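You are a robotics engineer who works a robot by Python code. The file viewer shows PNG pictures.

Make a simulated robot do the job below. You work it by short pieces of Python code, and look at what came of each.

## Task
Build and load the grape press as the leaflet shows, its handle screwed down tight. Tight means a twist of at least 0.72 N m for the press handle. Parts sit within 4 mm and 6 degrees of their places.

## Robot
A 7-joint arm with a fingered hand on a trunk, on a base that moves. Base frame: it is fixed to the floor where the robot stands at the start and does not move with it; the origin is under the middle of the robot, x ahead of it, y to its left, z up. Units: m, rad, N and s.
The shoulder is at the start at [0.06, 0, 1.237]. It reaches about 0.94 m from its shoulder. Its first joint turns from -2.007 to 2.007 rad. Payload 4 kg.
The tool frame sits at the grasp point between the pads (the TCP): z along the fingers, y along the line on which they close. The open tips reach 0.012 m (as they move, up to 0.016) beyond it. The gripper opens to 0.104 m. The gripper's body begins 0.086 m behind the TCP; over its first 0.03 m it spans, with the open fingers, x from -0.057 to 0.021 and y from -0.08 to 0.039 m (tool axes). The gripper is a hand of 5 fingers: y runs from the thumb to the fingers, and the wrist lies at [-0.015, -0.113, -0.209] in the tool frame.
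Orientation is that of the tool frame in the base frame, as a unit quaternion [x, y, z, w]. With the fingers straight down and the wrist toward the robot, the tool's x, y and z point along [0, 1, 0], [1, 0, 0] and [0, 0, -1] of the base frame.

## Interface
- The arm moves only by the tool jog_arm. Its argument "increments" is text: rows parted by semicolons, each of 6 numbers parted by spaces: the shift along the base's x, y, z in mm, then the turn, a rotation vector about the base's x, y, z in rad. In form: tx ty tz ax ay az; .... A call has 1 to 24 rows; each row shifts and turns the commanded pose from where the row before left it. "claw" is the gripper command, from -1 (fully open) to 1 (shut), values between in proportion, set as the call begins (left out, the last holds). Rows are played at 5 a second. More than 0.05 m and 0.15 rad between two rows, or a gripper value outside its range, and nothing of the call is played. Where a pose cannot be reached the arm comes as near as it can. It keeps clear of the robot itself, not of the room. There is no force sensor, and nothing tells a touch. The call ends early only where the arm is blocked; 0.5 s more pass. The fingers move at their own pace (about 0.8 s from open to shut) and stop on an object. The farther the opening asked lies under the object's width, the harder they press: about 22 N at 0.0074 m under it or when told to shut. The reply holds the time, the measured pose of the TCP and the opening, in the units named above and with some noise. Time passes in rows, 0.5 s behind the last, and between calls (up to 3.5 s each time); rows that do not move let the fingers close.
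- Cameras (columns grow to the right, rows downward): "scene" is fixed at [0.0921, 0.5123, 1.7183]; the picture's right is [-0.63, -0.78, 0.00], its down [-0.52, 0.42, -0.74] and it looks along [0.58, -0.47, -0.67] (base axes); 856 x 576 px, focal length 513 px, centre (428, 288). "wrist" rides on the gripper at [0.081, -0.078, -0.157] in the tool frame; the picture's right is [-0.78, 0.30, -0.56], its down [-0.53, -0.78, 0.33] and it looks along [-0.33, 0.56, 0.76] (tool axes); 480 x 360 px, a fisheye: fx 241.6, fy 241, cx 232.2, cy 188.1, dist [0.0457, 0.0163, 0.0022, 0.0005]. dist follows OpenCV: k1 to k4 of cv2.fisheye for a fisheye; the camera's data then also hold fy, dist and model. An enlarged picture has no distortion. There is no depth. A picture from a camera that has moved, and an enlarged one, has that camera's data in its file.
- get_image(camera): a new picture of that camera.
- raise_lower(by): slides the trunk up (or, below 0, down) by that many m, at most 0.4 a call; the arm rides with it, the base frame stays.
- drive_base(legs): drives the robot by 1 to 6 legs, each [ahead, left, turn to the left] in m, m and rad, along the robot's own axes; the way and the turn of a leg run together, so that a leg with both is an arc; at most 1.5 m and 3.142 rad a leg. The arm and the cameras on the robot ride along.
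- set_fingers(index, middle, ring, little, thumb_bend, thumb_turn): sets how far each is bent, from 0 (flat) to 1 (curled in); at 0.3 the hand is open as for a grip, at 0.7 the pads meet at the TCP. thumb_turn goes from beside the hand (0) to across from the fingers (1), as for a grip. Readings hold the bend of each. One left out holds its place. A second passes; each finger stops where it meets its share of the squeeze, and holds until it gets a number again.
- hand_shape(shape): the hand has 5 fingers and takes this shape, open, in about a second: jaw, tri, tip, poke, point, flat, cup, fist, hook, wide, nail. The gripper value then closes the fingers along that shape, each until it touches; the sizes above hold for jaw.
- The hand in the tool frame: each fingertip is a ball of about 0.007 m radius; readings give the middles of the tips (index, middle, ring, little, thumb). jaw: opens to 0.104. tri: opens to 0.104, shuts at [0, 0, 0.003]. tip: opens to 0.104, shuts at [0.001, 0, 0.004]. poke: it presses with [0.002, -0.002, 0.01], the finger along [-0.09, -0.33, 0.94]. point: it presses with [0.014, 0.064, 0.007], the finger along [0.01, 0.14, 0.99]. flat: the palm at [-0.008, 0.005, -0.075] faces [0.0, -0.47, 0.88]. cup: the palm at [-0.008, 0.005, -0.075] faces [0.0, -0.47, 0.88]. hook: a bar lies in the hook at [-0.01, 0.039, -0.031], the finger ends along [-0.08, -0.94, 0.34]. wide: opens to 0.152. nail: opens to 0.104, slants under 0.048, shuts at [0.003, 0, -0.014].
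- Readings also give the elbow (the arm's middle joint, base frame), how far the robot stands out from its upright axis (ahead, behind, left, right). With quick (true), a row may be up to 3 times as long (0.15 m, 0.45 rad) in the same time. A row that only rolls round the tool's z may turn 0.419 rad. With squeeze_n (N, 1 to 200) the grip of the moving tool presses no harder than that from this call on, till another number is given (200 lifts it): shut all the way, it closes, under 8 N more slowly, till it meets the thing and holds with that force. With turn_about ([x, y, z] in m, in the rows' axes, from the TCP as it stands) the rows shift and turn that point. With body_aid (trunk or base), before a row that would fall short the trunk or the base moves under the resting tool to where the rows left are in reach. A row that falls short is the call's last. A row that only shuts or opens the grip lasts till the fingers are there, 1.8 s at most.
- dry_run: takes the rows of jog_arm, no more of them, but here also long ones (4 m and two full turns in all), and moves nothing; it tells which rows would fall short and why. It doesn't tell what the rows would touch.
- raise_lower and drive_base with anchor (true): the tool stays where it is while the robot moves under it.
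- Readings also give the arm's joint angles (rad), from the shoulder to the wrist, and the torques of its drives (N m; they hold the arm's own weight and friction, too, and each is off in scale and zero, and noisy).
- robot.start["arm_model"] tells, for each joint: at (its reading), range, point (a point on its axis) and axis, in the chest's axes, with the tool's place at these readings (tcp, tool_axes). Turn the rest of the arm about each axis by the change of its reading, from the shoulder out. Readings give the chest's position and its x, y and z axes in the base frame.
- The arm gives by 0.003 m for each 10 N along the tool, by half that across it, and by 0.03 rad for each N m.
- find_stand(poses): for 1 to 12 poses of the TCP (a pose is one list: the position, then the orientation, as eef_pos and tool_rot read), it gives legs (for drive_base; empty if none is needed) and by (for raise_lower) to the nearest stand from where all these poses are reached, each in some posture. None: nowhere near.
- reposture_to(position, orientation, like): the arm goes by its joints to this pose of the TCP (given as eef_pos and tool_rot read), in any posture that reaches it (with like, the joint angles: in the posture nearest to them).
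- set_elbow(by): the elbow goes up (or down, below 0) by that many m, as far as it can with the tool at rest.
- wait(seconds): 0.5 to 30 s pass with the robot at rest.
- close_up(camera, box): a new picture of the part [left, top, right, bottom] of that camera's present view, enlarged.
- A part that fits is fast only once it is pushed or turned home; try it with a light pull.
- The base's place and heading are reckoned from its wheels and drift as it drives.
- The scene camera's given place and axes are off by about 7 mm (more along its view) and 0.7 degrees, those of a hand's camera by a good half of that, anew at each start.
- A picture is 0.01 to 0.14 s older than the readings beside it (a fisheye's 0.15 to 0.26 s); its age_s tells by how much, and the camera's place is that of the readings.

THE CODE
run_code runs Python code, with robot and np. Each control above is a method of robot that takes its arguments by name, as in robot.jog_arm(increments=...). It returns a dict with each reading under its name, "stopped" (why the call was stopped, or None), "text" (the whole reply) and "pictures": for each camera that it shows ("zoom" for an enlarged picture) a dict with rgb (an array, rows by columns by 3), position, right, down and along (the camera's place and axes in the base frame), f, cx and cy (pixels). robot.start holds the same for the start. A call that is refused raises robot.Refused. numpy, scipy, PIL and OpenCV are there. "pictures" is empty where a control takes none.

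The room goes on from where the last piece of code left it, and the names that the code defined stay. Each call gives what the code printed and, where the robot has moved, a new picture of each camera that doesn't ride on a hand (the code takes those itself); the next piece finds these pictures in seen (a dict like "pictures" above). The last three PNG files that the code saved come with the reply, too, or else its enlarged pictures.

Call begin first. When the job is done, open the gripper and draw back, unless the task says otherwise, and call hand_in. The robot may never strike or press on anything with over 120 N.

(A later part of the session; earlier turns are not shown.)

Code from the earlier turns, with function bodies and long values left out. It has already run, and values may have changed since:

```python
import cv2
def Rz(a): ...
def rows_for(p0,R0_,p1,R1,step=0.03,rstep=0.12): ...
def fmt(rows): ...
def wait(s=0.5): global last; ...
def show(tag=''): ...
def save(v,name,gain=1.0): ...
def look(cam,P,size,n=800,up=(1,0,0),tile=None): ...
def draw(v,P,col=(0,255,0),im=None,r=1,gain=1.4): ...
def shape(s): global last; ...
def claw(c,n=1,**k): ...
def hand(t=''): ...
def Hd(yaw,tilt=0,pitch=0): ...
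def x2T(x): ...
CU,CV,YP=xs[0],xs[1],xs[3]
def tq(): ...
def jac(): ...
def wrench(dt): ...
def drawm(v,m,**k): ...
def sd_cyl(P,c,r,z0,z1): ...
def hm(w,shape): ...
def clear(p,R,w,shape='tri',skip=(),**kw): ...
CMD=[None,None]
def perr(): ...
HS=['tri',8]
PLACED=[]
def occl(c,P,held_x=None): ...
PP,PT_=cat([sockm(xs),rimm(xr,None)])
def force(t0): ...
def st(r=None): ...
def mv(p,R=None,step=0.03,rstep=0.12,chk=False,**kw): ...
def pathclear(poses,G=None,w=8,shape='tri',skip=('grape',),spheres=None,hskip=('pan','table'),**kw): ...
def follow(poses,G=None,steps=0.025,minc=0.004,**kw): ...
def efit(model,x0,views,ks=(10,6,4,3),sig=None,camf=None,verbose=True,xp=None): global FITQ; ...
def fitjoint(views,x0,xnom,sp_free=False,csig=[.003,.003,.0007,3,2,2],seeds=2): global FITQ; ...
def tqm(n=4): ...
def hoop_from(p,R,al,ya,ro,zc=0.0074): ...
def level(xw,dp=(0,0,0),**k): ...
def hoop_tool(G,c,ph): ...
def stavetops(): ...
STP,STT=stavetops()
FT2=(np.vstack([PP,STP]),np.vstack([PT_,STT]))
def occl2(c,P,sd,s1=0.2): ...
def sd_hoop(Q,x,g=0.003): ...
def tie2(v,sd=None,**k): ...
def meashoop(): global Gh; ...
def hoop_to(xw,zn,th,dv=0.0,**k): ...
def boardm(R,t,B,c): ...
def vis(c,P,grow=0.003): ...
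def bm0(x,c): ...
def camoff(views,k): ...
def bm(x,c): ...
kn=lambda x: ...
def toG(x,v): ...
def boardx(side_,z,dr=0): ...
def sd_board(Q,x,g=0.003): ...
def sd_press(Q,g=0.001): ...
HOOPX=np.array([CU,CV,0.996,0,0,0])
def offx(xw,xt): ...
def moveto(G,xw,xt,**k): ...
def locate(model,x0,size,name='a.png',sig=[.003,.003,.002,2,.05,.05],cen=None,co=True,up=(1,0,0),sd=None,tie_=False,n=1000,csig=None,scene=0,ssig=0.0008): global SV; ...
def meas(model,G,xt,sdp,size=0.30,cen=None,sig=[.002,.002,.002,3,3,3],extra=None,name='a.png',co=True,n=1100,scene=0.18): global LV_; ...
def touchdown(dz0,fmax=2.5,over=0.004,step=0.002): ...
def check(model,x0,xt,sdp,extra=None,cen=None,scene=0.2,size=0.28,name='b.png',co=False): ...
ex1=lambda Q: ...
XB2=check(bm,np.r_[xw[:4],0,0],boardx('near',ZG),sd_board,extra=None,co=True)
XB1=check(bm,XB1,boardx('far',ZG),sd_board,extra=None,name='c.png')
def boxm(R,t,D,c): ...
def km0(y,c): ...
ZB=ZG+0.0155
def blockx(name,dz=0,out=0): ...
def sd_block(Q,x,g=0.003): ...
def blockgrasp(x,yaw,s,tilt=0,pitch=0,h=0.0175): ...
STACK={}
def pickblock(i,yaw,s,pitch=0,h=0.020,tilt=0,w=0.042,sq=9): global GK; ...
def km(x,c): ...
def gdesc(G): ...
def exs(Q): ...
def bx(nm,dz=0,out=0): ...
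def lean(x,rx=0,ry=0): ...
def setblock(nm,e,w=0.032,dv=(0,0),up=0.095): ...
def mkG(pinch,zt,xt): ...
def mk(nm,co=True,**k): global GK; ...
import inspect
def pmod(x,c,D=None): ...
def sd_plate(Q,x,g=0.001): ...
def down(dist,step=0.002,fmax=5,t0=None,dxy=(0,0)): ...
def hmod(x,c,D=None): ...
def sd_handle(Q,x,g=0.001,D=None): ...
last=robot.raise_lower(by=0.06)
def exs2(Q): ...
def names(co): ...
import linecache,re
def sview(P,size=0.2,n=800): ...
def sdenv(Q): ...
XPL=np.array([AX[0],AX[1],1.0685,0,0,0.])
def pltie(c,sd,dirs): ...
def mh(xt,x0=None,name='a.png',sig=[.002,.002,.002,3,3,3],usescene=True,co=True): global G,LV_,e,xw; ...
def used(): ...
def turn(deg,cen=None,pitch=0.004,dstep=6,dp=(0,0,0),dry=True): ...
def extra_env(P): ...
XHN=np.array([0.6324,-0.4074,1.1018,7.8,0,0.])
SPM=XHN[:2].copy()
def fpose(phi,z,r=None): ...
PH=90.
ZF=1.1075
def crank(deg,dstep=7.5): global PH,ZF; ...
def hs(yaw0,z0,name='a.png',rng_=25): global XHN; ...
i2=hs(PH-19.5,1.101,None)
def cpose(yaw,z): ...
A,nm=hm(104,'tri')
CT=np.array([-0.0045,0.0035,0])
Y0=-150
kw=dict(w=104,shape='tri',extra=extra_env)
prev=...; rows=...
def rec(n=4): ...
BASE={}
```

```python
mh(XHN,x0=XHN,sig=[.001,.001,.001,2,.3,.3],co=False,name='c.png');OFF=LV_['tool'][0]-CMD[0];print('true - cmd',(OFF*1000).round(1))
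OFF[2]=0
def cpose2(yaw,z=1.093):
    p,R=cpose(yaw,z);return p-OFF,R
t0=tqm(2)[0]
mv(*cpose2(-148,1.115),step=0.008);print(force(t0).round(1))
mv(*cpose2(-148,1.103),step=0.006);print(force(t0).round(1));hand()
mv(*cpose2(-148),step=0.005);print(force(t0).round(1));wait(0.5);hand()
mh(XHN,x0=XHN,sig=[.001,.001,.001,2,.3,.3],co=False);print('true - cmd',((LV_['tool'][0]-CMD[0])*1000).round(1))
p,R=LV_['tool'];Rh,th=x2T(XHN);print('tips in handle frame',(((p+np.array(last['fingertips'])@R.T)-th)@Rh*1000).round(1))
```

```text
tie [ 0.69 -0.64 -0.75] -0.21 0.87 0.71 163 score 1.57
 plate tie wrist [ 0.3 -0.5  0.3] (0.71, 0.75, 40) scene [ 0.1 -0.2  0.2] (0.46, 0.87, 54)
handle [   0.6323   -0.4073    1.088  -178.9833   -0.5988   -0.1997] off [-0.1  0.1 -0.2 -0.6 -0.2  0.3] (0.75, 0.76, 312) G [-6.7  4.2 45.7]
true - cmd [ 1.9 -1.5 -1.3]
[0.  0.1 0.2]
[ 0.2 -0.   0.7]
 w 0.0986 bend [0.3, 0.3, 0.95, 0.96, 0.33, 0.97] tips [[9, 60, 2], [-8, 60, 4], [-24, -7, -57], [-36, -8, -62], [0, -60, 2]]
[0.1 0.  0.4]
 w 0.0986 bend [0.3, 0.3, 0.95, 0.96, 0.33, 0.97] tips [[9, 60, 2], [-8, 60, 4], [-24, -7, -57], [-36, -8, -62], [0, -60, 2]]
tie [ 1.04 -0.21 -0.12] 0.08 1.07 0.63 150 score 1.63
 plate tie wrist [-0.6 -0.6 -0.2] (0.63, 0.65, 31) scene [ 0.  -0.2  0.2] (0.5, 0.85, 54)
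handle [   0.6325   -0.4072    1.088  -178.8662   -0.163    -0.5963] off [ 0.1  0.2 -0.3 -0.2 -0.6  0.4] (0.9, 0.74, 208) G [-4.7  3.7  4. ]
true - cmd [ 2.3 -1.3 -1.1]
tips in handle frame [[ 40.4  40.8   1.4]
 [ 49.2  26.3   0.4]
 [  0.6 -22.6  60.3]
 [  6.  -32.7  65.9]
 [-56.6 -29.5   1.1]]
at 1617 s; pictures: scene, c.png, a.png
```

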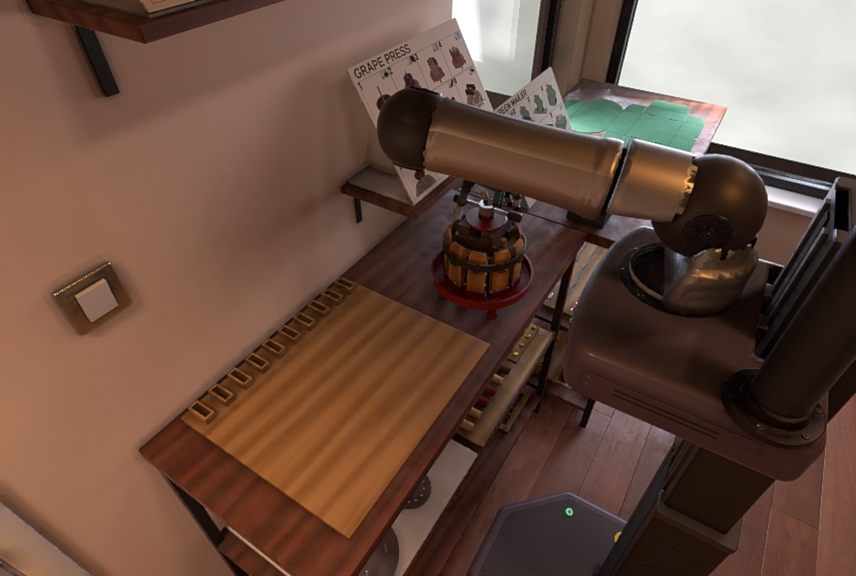

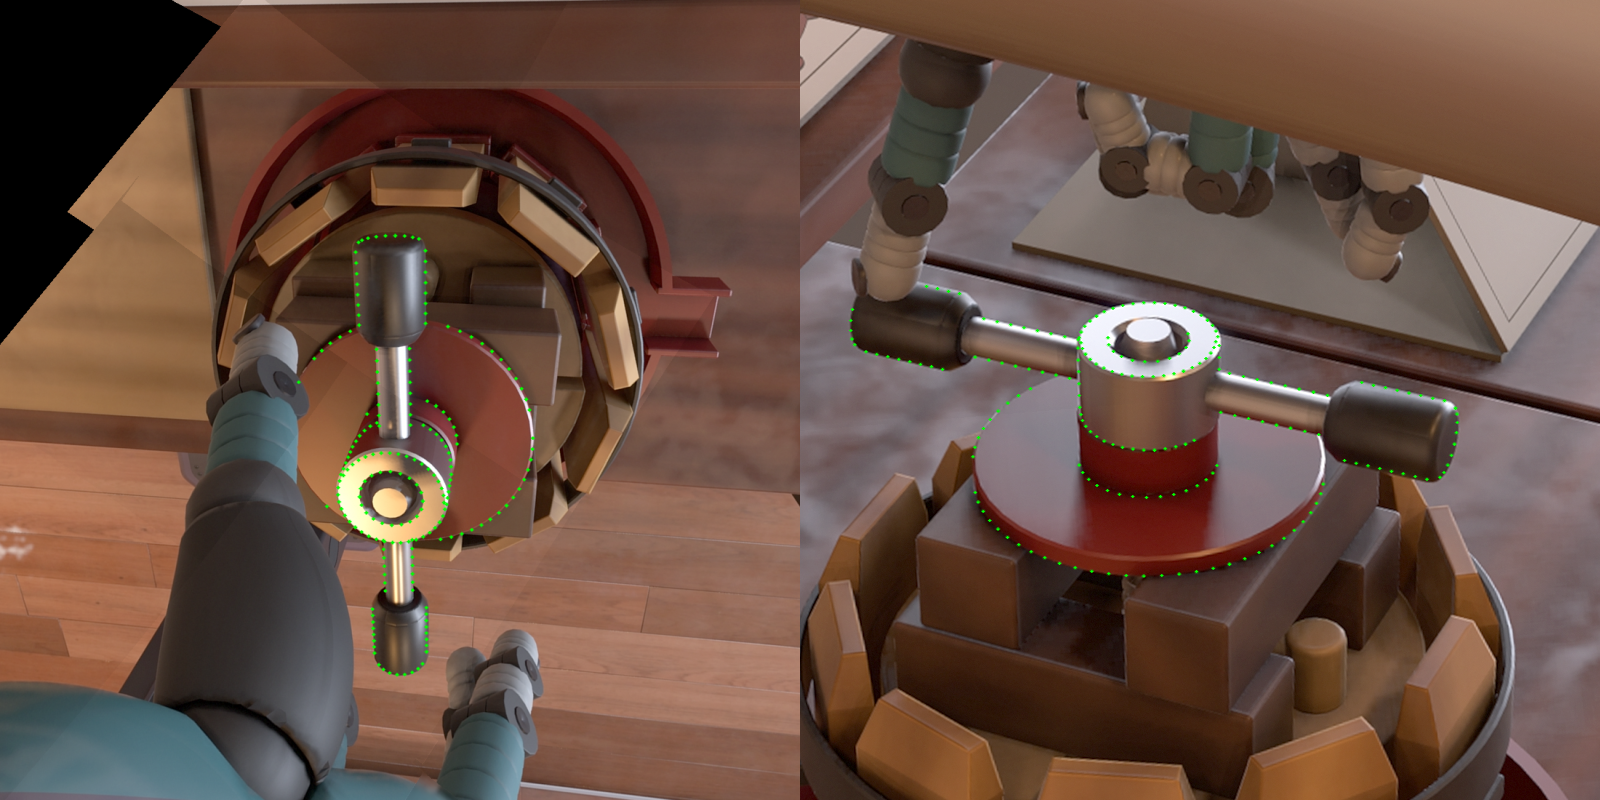

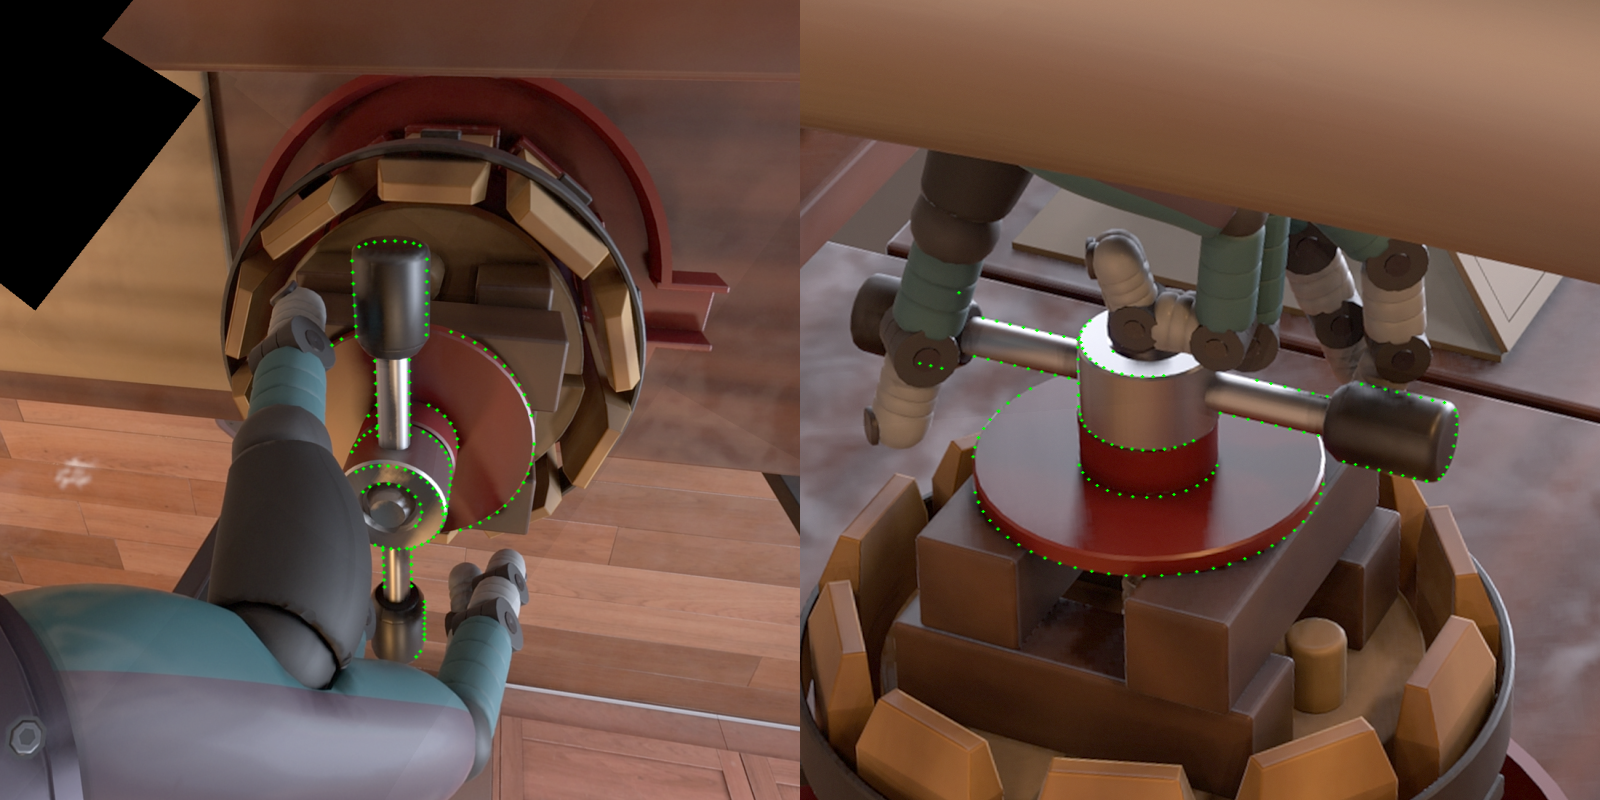

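```python
def basetau(yw):
    ks=sorted(BASE);T=np.array([BASE[k]['tau'] for k in ks]);return np.array([np.polyval(np.polyfit(ks,T[:,j],2),yw) for j in range(7)])
def baserot(yw):
    ks=sorted(BASE);return np.polyval(np.polyfit(ks,[BASE[k]['e'][5] for k in ks],1),yw)
def pressfit(s=None):
    s=sview([CU,CV,0.98],0.3,900) if s is None else s
    P,T=FT2;w=np.r_[occl(s,PP),np.ones(len(STP),bool)]*occl2(s,P,lambda Q:np.minimum(sd_hoop(Q,HOOPX),exs2(Q)));cc=np.array([CU,CV,0.93])
    def m(y,c):
        R=Rz(y[2]);return (P-cc)@R.T+cc+[y[0],y[1],0],T@R.T,w
    y=efit(m,np.zeros(3),[s],ks=(8,5,3),sig=[.004,.004,3],verbose=False);return (y*[1e3,1e3,1]).round(2),s
mv(*cpose2(-150),rstep=0.03);r0_=rec(6);DT0=r0_['tau']-basetau(-150);TIPS0=r0_['tips'];print('offset',DT0.round(2),'press',pressfit()[0])
LOG=[];YW=-150
def tstep(d=5):
    global YW
    YW-=d;mv(*cpose2(YW),rstep=0.022);r_=rec();dt=r_['tau']-basetau(YW)-DT0*[1,1,1,1,0.5,0.5,0.5];Wr=wrench(dt)
    p,R=st();cen=R@CT;Mz=Wr[5]-np.cross(cen,Wr[:3])[2]
    im=hs(XHN[3]-2,XHN[2],None,rng_=8);pf=pressfit()[0]
    print(' yaw',YW,'Mz %.2f'%Mz,'q7only %.2f'%(-dt[6]/r_['J'][5,6]),'give %.2f'%((r_['e'][5]-baserot(YW))/1.72),'F',Wr[:3].round(1),'tips',((r_['tips']-TIPS0)[[0,1,4],:2]*1000).round(0).tolist(),'press',pf)
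    LOG.append((YW,XHN[3],Mz,r_));return Mz,im,pf
for k in range(8):
    Mz,im,pf=tstep()
    if Mz>0.45 or abs(pf[2])>1.2:break
save(im,'a.png');save(look('wrist',[*SPM,1.09],0.22,900),'b.png',1.3)
```

```text
offset [-0.09 -0.07  0.2   0.37  0.01  0.03  0.01] press [ 0.42 -1.59 -0.15]
handle z 1.0882 yaw -179.4 (0.67, 0.75, 146)
 yaw -155 Mz 0.03 q7only 0.01 give -0.08 F [-0.   0.1 -0. ] tips [[0.0, 0.0], [0.0, 0.0], [0.0, 0.0]] press [ 0.43 -1.6  -0.15]
handle z 1.0881 yaw -180.6 (0.62, 0.75, 150)
 yaw -160 Mz 0.24 q7only 0.21 give -0.00 F [-0.   0.5 -0.3] tips [[0.0, 0.0], [-1.0, -0.0], [-0.0, 2.0]] press [ 0.41 -1.61 -0.14]
handle z 1.0881 yaw -185.5 (0.75, 0.72, 149)
 yaw -165 Mz 0.26 q7only 0.29 give 0.12 F [-0.5  1.3 -0.9] tips [[0.0, 0.0], [-1.0, -1.0], [1.0, 4.0]] press [ 0.42 -1.62 -0.15]
handle z 1.0881 yaw -190.1 (0.91, 0.71, 144)
 yaw -170 Mz 0.37 q7only 0.38 give 0.20 F [-0.4  2.6 -0.8] tips [[0.0, 0.0], [-1.0, -1.0], [1.0, 4.0]] press [ 0.43 -1.62 -0.16]
handle z 1.0880 yaw -194.9 (0.95, 0.71, 136)
 yaw -175 Mz 0.38 q7only 0.36 give 0.31 F [ 0.9  0.7 -0.4] tips [[0.0, 0.0], [-1.0, -0.0], [0.0, 4.0]] press [ 0.42 -1.64 -0.16]
handle z 1.0873 yaw -197.7 (0.96, 0.71, 133)
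 yaw -180 Mz 0.48 q7only 0.52 give 0.39 F [ 0.2  2.1 -0.6] tips [[0.0, 0.0], [-1.0, -1.0], [0.0, 4.0]] press [ 0.43 -1.63 -0.16]
at 1673 s; pictures: scene, a.png, b.png
```

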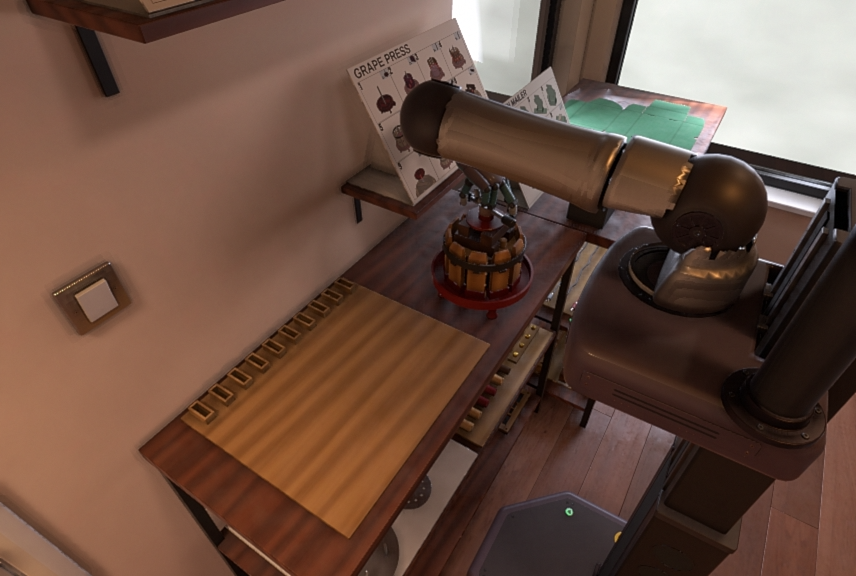

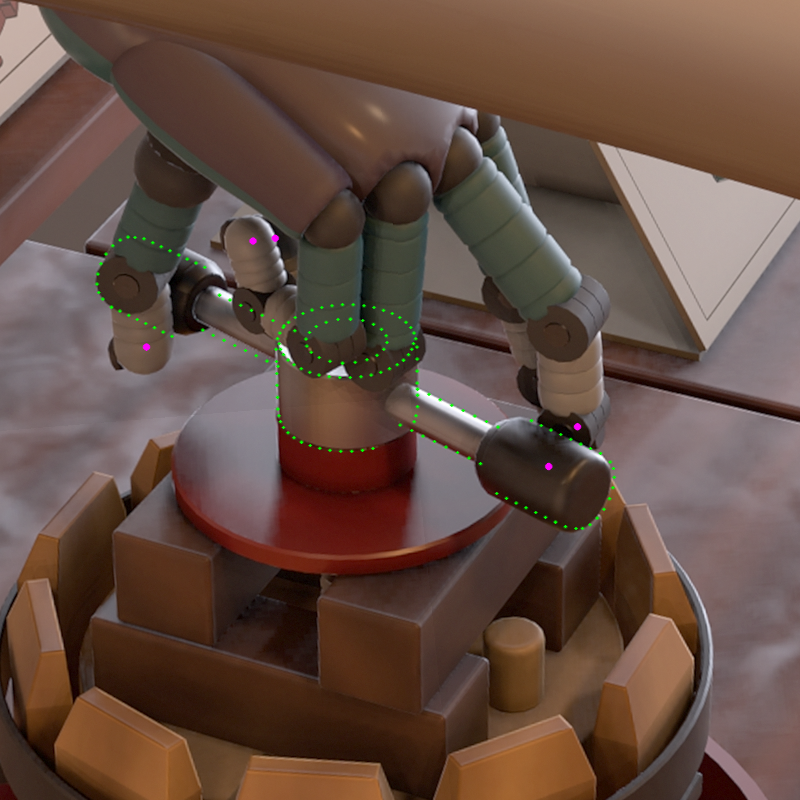

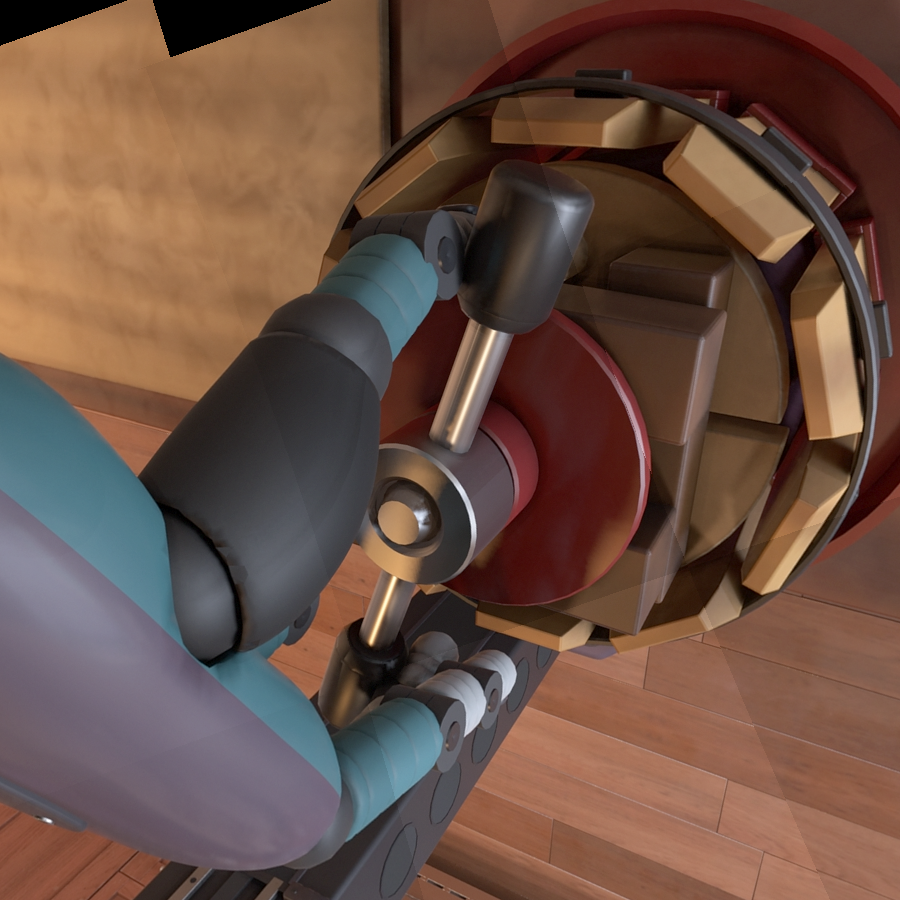

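```python
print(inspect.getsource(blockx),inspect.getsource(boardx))
def stackfit(name='a.png',wrist=True):
    s=sview([*SPM,1.045],0.18,1000);V=[s]
    if wrist:
        v=look('wrist',[CU,CV,1.04],0.27,1100);tie2(v,lambda Q:np.minimum.reduce([sd_handle(Q,XHN),sd_hoop(Q,HOOPX),exs2(Q)]));V.append(v)
    out={};pts=[[] for c in V]
    for k in 'LRFN':
        def sd(Q,k=k):
            d=np.minimum.reduce([sd_press(Q),sd_hoop(Q,HOOPX,0.001),sd_plate(Q,XPL,0.001),sd_handle(Q,XHN,0.002),sd_cyl(Q,[CU+0.0455,CV+0.001],0.009,1.0,ZB+0.021),sd_cyl(Q,[CU-0.046,CV],0.009,1.0,ZB+0.021)])
            for j,xx in CUR.items():
                if j!=k:d=np.minimum(d,sd_block(Q,xx,-0.0003))
            return d
        x0=CUR[k].copy();x0[4:]=0
        for c in V:c['uh']=None;c['sd']=sd;km(x0,c)
        y=efit(lambda y,c:km([y[0],y[1],y[2],y[3],0,0],c),x0[:4],V,ks=(14,9,6,4),sig=[.003,.003,.0006,3],verbose=False)
        xx=np.r_[y,0,0];out[k]=xx;tg=blockx(k)
        print(k,'off from place',offx(xx,tg)[[0,1,2,5]].round(1),'since placed',offx(xx,STACK0[k])[[0,1,5]].round(1),FITQ)
        for i,c in enumerate(V):m=km(xx,c);pts[i].append(m[0][m[2]>0])
    CUR.update(out)
    save(np.hstack([cv2.resize(draw(c,np.vstack(p),r=2),(900,900),interpolation=cv2.INTER_AREA) for c,p in zip(V,pts)]),name);return V
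STACK0={k:x_.copy() for k,x_ in STACK.items()};CUR={k:x_.copy() for k,x_ in STACK.items()}
V1=stackfit()
```

```text
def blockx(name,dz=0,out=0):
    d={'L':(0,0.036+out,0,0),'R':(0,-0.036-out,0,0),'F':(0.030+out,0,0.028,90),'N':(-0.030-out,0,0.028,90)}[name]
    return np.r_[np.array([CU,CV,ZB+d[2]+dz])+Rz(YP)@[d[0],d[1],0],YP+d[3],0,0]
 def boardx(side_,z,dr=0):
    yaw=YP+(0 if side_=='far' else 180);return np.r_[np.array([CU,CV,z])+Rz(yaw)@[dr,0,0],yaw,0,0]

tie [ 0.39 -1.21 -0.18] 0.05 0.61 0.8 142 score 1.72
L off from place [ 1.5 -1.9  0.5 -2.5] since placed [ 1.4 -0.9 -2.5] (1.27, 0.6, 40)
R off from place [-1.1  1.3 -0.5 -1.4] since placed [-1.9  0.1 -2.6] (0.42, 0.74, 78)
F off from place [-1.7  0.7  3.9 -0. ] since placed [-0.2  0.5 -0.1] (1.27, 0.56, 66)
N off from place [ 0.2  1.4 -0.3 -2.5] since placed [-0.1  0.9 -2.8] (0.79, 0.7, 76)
at 1682 s; pictures: a.png
```

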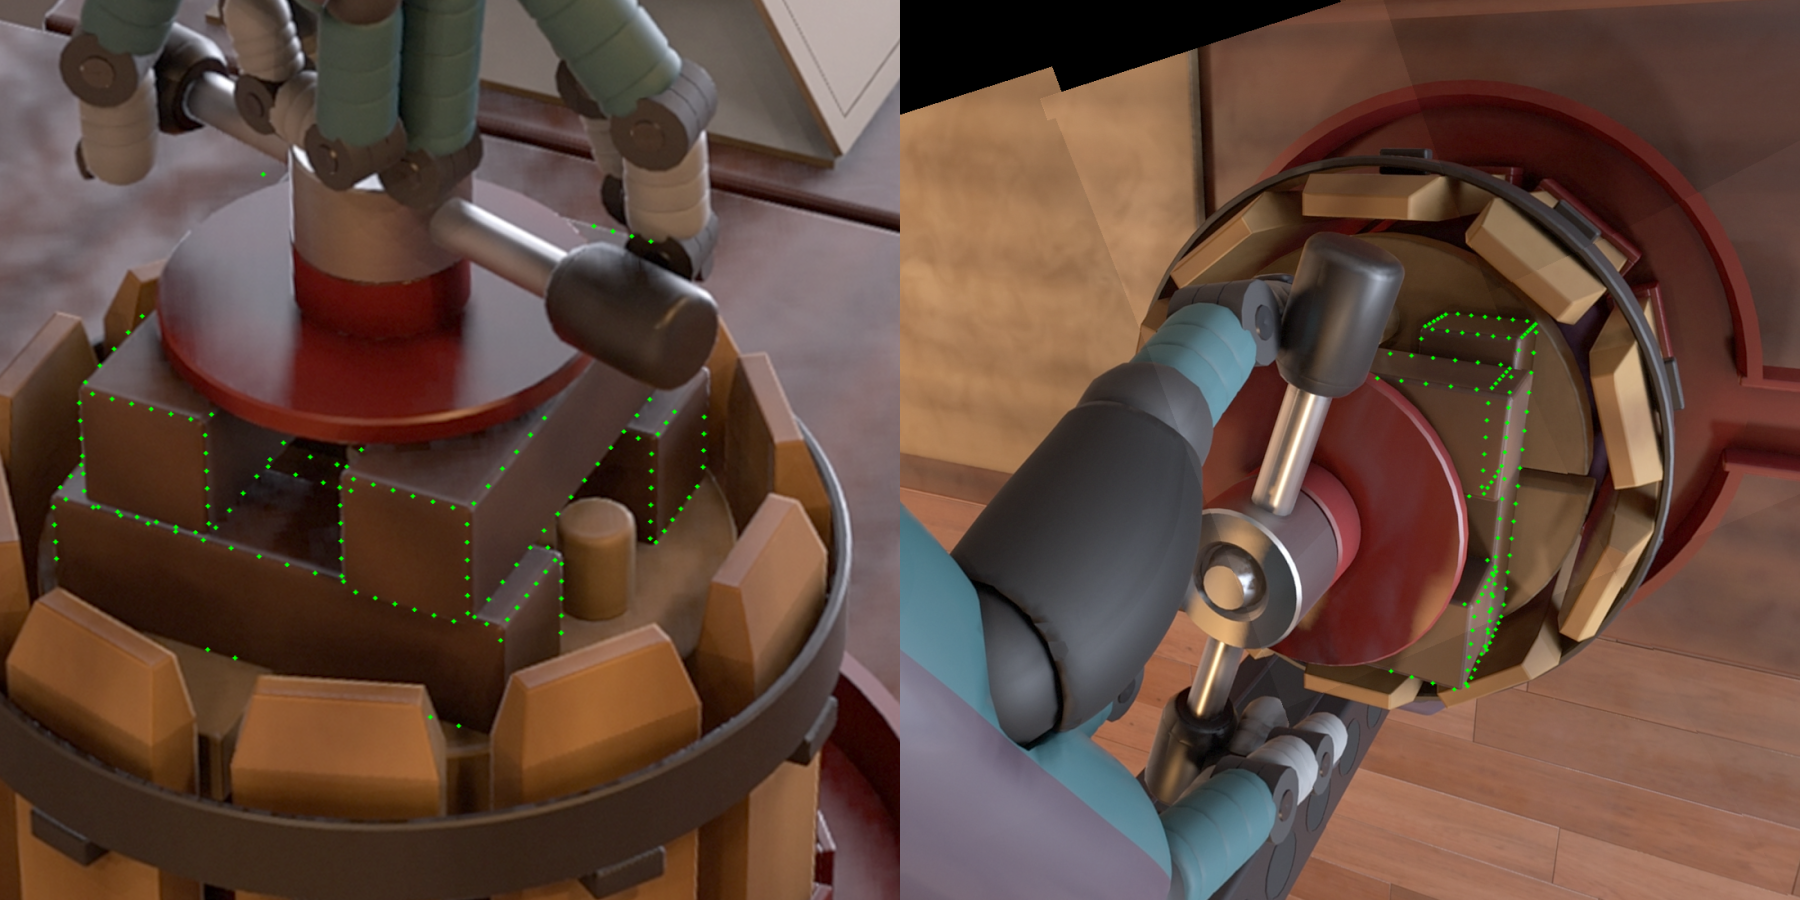

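```python
now=draw(sview([*SPM,1.10]),np.zeros((0,3))+0) if False else (255*(sview([*SPM,1.10])['rgb']/255.)**(1/1.4)).astype('u1')
def gry(a):return cv2.GaussianBlur(cv2.cvtColor(a,cv2.COLOR_RGB2GRAY).astype('f4'),(0,0),1.0)
ga,gb=gry(i2),gry(now)
def nz(g):return np.clip(128+(g-cv2.GaussianBlur(g,(0,0),12))*6,0,255).astype('u1')
ana_=np.dstack([nz(ga),nz(gb),nz(gb)])[380:800,0:760]
save(cv2.resize(ana_,None,fx=2,fy=2,interpolation=cv2.INTER_CUBIC),'a.png')
def shift(a,b,u,v_,h=16,sr=14):
    r=cv2.matchTemplate(b[v_-h-sr:v_+h+sr,u-h-sr:u+h+sr],a[v_-h:v_+h,u-h:u+h],cv2.TM_CCOEFF_NORMED);r=cv2.resize(r,None,fx=8,fy=8,interpolation=cv2.INTER_CUBIC);j,i=np.unravel_index(r.argmax(),r.shape)
    return round((i+.5)/8-.5-sr,1),round((j+.5)/8-.5-sr,1),round(float(r.max()),2)
PTS={'N corner':(428,620),'N in':(326,600),'F corner':(116,538),'F in':(218,566),'L left':(95,627),'L right':(490,662),'R right':(598,512),'knob':(515,632),'stave':(655,617),'stave2':(90,690)}
for k,(u,v_) in PTS.items():print(k,shift(ga,gb,u,v_))
v=V1[1]
for k,xb in(('far',XB1),('near',XB2)):
    v['uh']=None;v['sd']=lambda Q:np.minimum.reduce([sd_press(Q),sd_hoop(Q,HOOPX,0.001),sd_plate(Q,XPL,0.001),sd_handle(Q,XHN,0.002)]+[sd_block(Q,xx,0.002) for xx in CUR.values()]);bm(xb,v)
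    y=efit(lambda y,c:bm([*y,0,0],c),xb[:4],[v],ks=(12,8,5,3),sig=[.002,.002,.0005,3]);print(k,((y-xb[:4])*[1e3,1e3,1e3,1]).round(1))
    if k=='far':imb=drawm(v,bm(xb,v),r=2)
    else:m=bm(xb,v);imb=draw(v,m[0][m[2]>0],im=imb,r=2)
save(imb,'b.png')
```

```text
N corner (np.float64(-11.3), np.float64(3.6), 0.97)
N in (np.float64(-7.2), np.float64(14.3), 0.88)
F corner (np.float64(-3.4), np.float64(-5.6), 0.99)
F in (np.float64(-6.3), np.float64(-3.3), 0.99)
L left (np.float64(-0.6), np.float64(-4.7), 0.97)
L right (np.float64(-5.4), np.float64(3.4), 0.93)
R right (np.float64(6.2), np.float64(6.4), 0.67)
knob (np.float64(-1.3), np.float64(0.9), 0.99)
stave (np.float64(0.1), np.float64(0.1), 1.0)
stave2 (np.float64(-0.3), np.float64(-0.2), 1.0)
fit med px, inl, n 0.6 0.79 33
far [-0.4 -1.4  0.5  0.5]
fit med px, inl, n 0.44 0.7 20
near [ 0.4 -0.4  0.  -0.5]
at 1685 s; pictures: a.png, b.png
```

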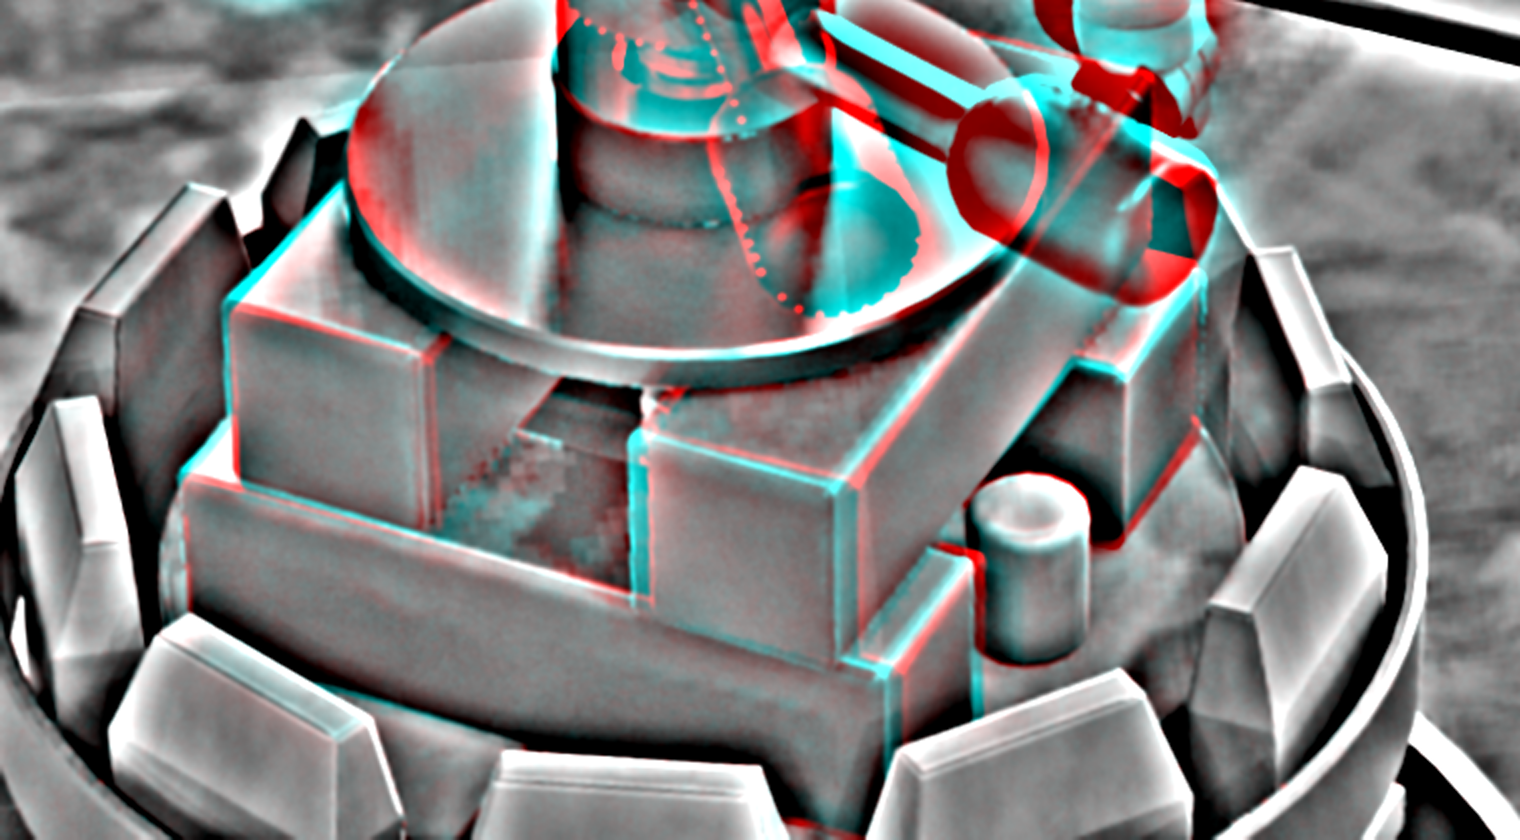

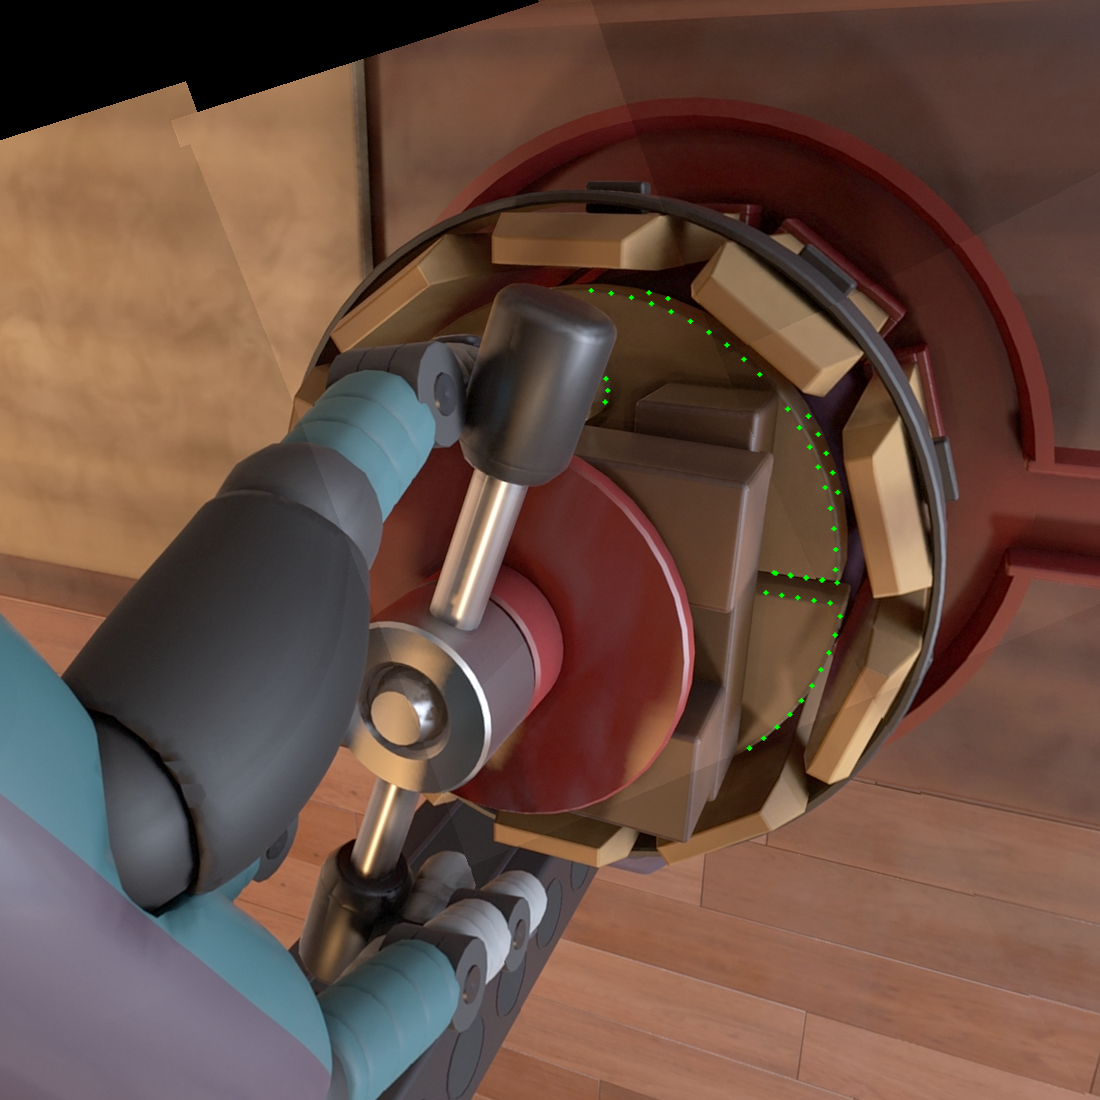

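```python
def snap():return (255*(sview([*SPM,1.10])['rgb']/255.)**(1/1.4)).astype('u1')
PT2={k:PTS[k] for k in('N corner','F corner','F in','L left','L right','knob','stave')}
def cmp_(b,tag=''):
    g=gry(b);print(tag,{k:tuple(float(t) for t in shift(ga,g,u,v_,sr=22)[:2]) for k,(u,v_) in PT2.items()})
cmp_(im,'at step end');cmp_(now,'later')
YW+=7;mv(*cpose2(YW),rstep=0.04);print(last['time'])
n1=snap();cmp_(n1,'unloaded');wait(5.0);n2=snap();cmp_(n2,'after 5 s');print(last['time'])
im2=hs(XHN[3],1.088,'a.png',rng_=8)
```

```text
at step end {'N corner': (-7.7, 2.8), 'F corner': (-2.6, -3.6), 'F in': (-4.4, -1.9), 'L left': (-0.3, -2.6), 'L right': (-3.3, 2.2), 'knob': (-0.4, 0.7), 'stave': (0.1, 0.1)}
later {'N corner': (-11.3, 3.6), 'F corner': (-3.4, -5.6), 'F in': (-6.3, -3.3), 'L left': (-0.6, -4.7), 'L right': (-5.4, 3.4), 'knob': (-1.3, 0.9), 'stave': (0.1, 0.1)}
1688.2
unloaded {'N corner': (-11.4, 3.7), 'F corner': (-3.4, -5.6), 'F in': (-6.4, -2.8), 'L left': (-0.6, -5.3), 'L right': (-5.6, 3.4), 'knob': (-0.7, 1.2), 'stave': (0.1, 0.2)}
after 5 s {'N corner': (-11.6, 3.4), 'F corner': (-3.4, -5.6), 'F in': (-6.3, -2.8), 'L left': (-0.6, -5.3), 'L right': (-5.7, 3.4), 'knob': (-0.6, 1.3), 'stave': (0.1, 0.1)}
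1693.2
handle z 1.0879 yaw -199.9 (0.87, 0.71, 136)
at 1693 s; pictures: scene, a.png
```

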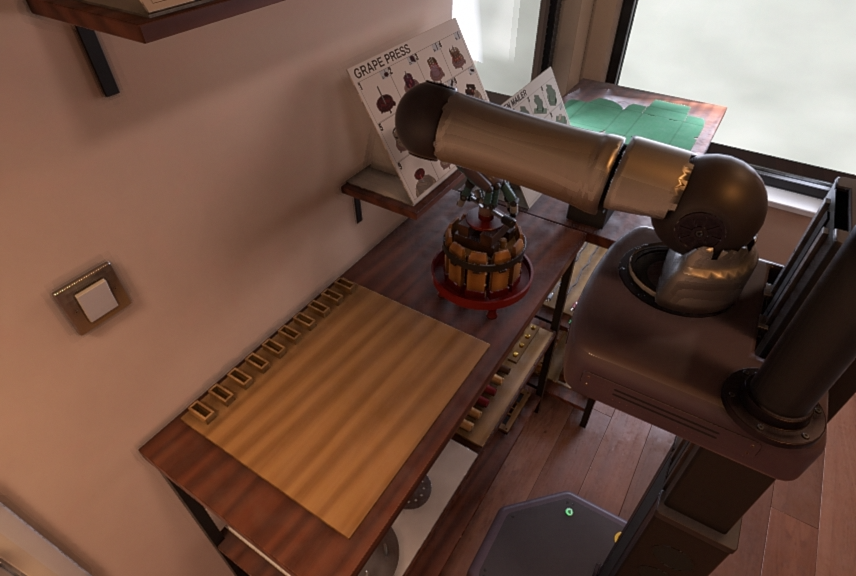

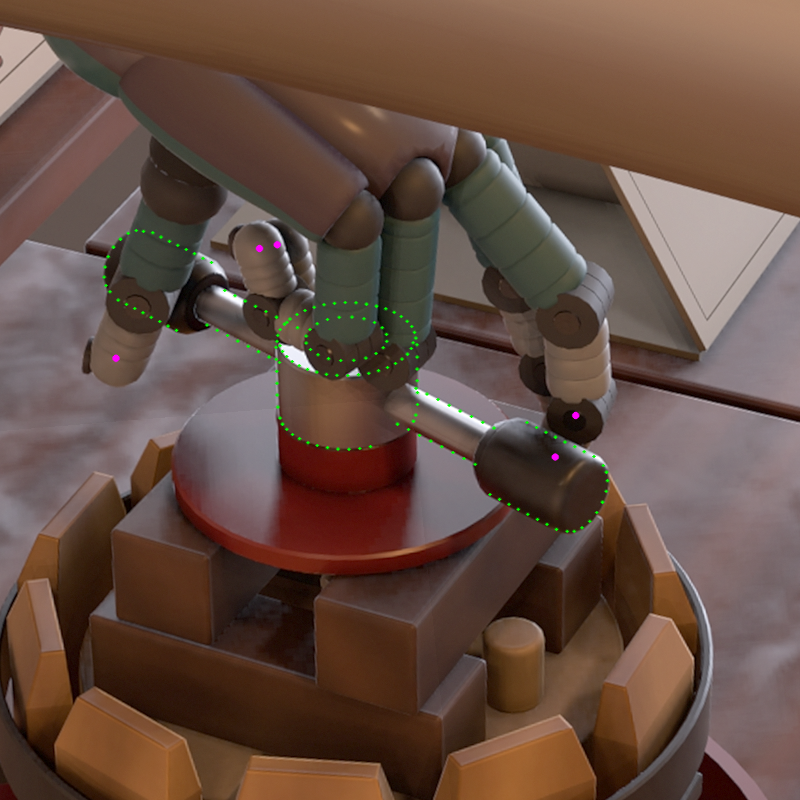

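```python
mv(*cpose2(-169),rstep=0.04)
mv(*cpose2(-169,1.115),step=0.008);mv(*cpose2(-169,1.15),step=0.015);wait(0.5)
def twisted(x_,deg):
    y=x_.copy();y[:2]=SPM+(Rz(deg)@[*(x_[:2]-SPM),0])[:2];y[3]+=deg;y[4:]=0;return y
ZN={'L':ZB+0.0005,'R':ZB+0.0005,'F':ZB+0.0285,'N':ZB+0.0285}
for k in CUR:CUR[k]=twisted(STACK0[k],-1.5 if k in 'LR' else -2.5);CUR[k][2]=ZN[k]
src=inspect.getsource(stackfit).replace('ks=(14,9,6,4),sig=[.003,.003,.0006,3]','ks=(7,5,4),sig=[.001,.001,.0003,1]');linecache.cache['sf_src']=(len(src),None,src.splitlines(True),'sf_src');exec(compile(src,'sf_src','exec'))
hs(XHN[3],1.088,None,rng_=4)
V2=stackfit()
```

```text
handle z 1.0881 yaw -199.9 (0.87, 0.75, 166)
tie [ 0.36 -1.49 -0.67] -0.0 0.42 0.77 166 score 1.72
L off from place [ 2.1 -1.7  0.4 -1.5] since placed [ 2.  -0.7 -1.4] (1.62, 0.46, 65)
R off from place [-1.1  1.4  0.7 -0.9] since placed [-1.8  0.3 -2.1] (0.97, 0.6, 52)
F off from place [-1.3 -2.1  0.9 -2.1] since placed [ 0.1 -2.3 -2.2] (0.9, 0.65, 63)
N off from place [ 0.1  2.   0.1 -2.6] since placed [-0.2  1.4 -3. ] (0.95, 0.7, 79)
at 1696 s; pictures: scene, a.png
```

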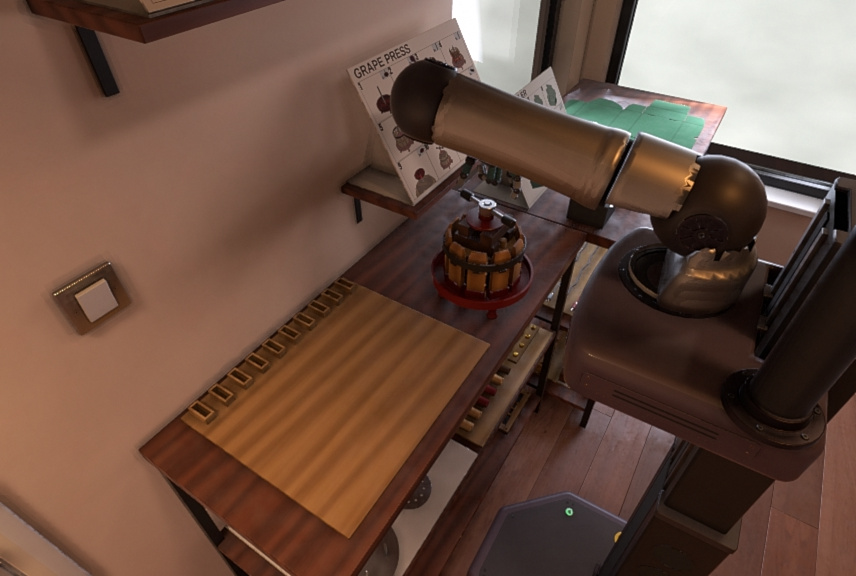

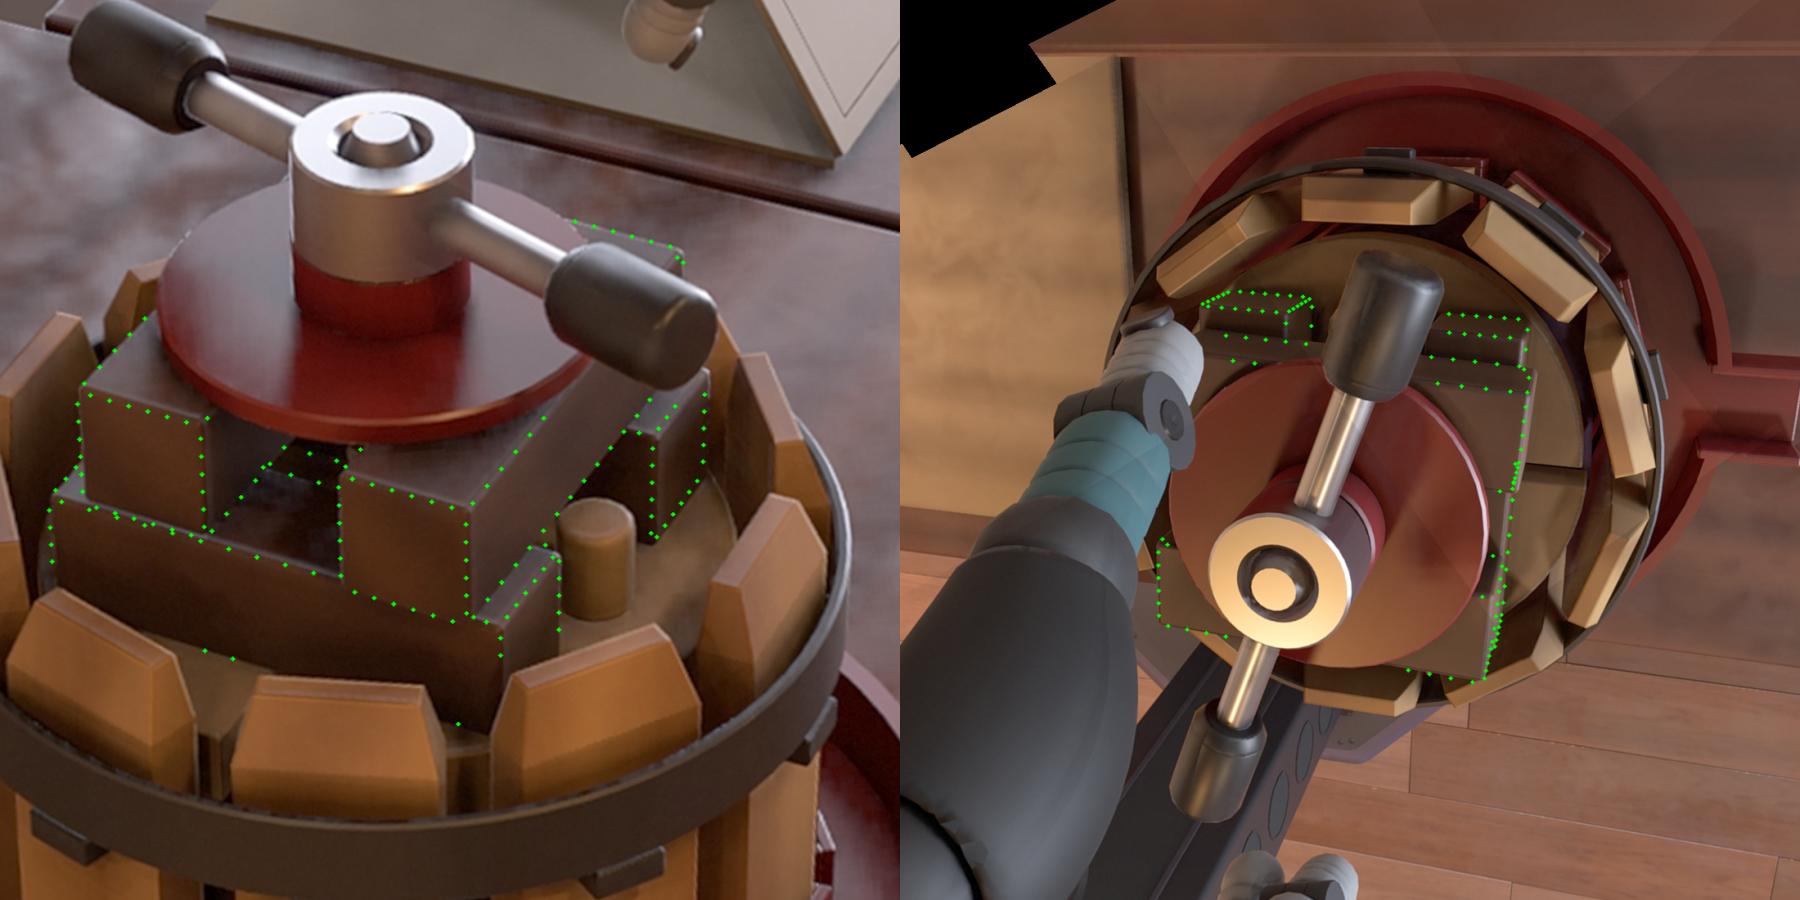

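```python
CTB=np.array([0.0045,0.0035,0])
def cposeb(yaw,z=1.093):
    R=Hd(yaw);return np.array([*SPM,z])-R@CTB-OFF,R
YB=XHN[3]-29
print(pathclear([cposeb(YB,1.135),cposeb(YB)],None,**kw))
follow([cposeb(-190,1.14),cposeb(-210,1.138),cposeb(YB,1.135)],minc=0.01,steps=0.01,**kw);wait(0.5);show();print(perr(),last['elbow'])
mh(XHN,x0=XHN,sig=[.001,.001,.001,2,.3,.3],co=False);o_=LV_['tool'][0]-CMD[0];print('true - cmd',(o_*1000).round(1))
```

```text
(0.0073, 'handle', 'index', 0, np.float64(0.67))
clear (0.018, 'handle', 'index', 1, np.float64(0.86))
 p [ 0.6357 -0.4078  1.1343] w 0.1026 q [ 0.197  1.431 -1.115  1.016  1.04   1.897  2.885]
[-0.47 -2.25 -0.67  0.12 -0.02 -0.28] [0.5998, 0.0126, 1.4463]
tie [ 1.22 -0.1  -2.15] 0.02 0.61 0.77 168 score 1.77
 plate tie wrist [ 0.6 -0.9  0.3] (0.37, 0.84, 57) scene [-0.1 -0.1  0.2] (0.49, 0.87, 53)
handle [   0.6322   -0.4072    1.0881 -199.6882   -0.3555   -0.1245] off [-0.2  0.2  0.  -0.4 -0.1  0.2] (0.92, 0.74, 245) G [ 3.4  2.6 43.8]
true - cmd [ 0.2 -1.5 -3.1]
at 1701 s; pictures: scene, a.png
```

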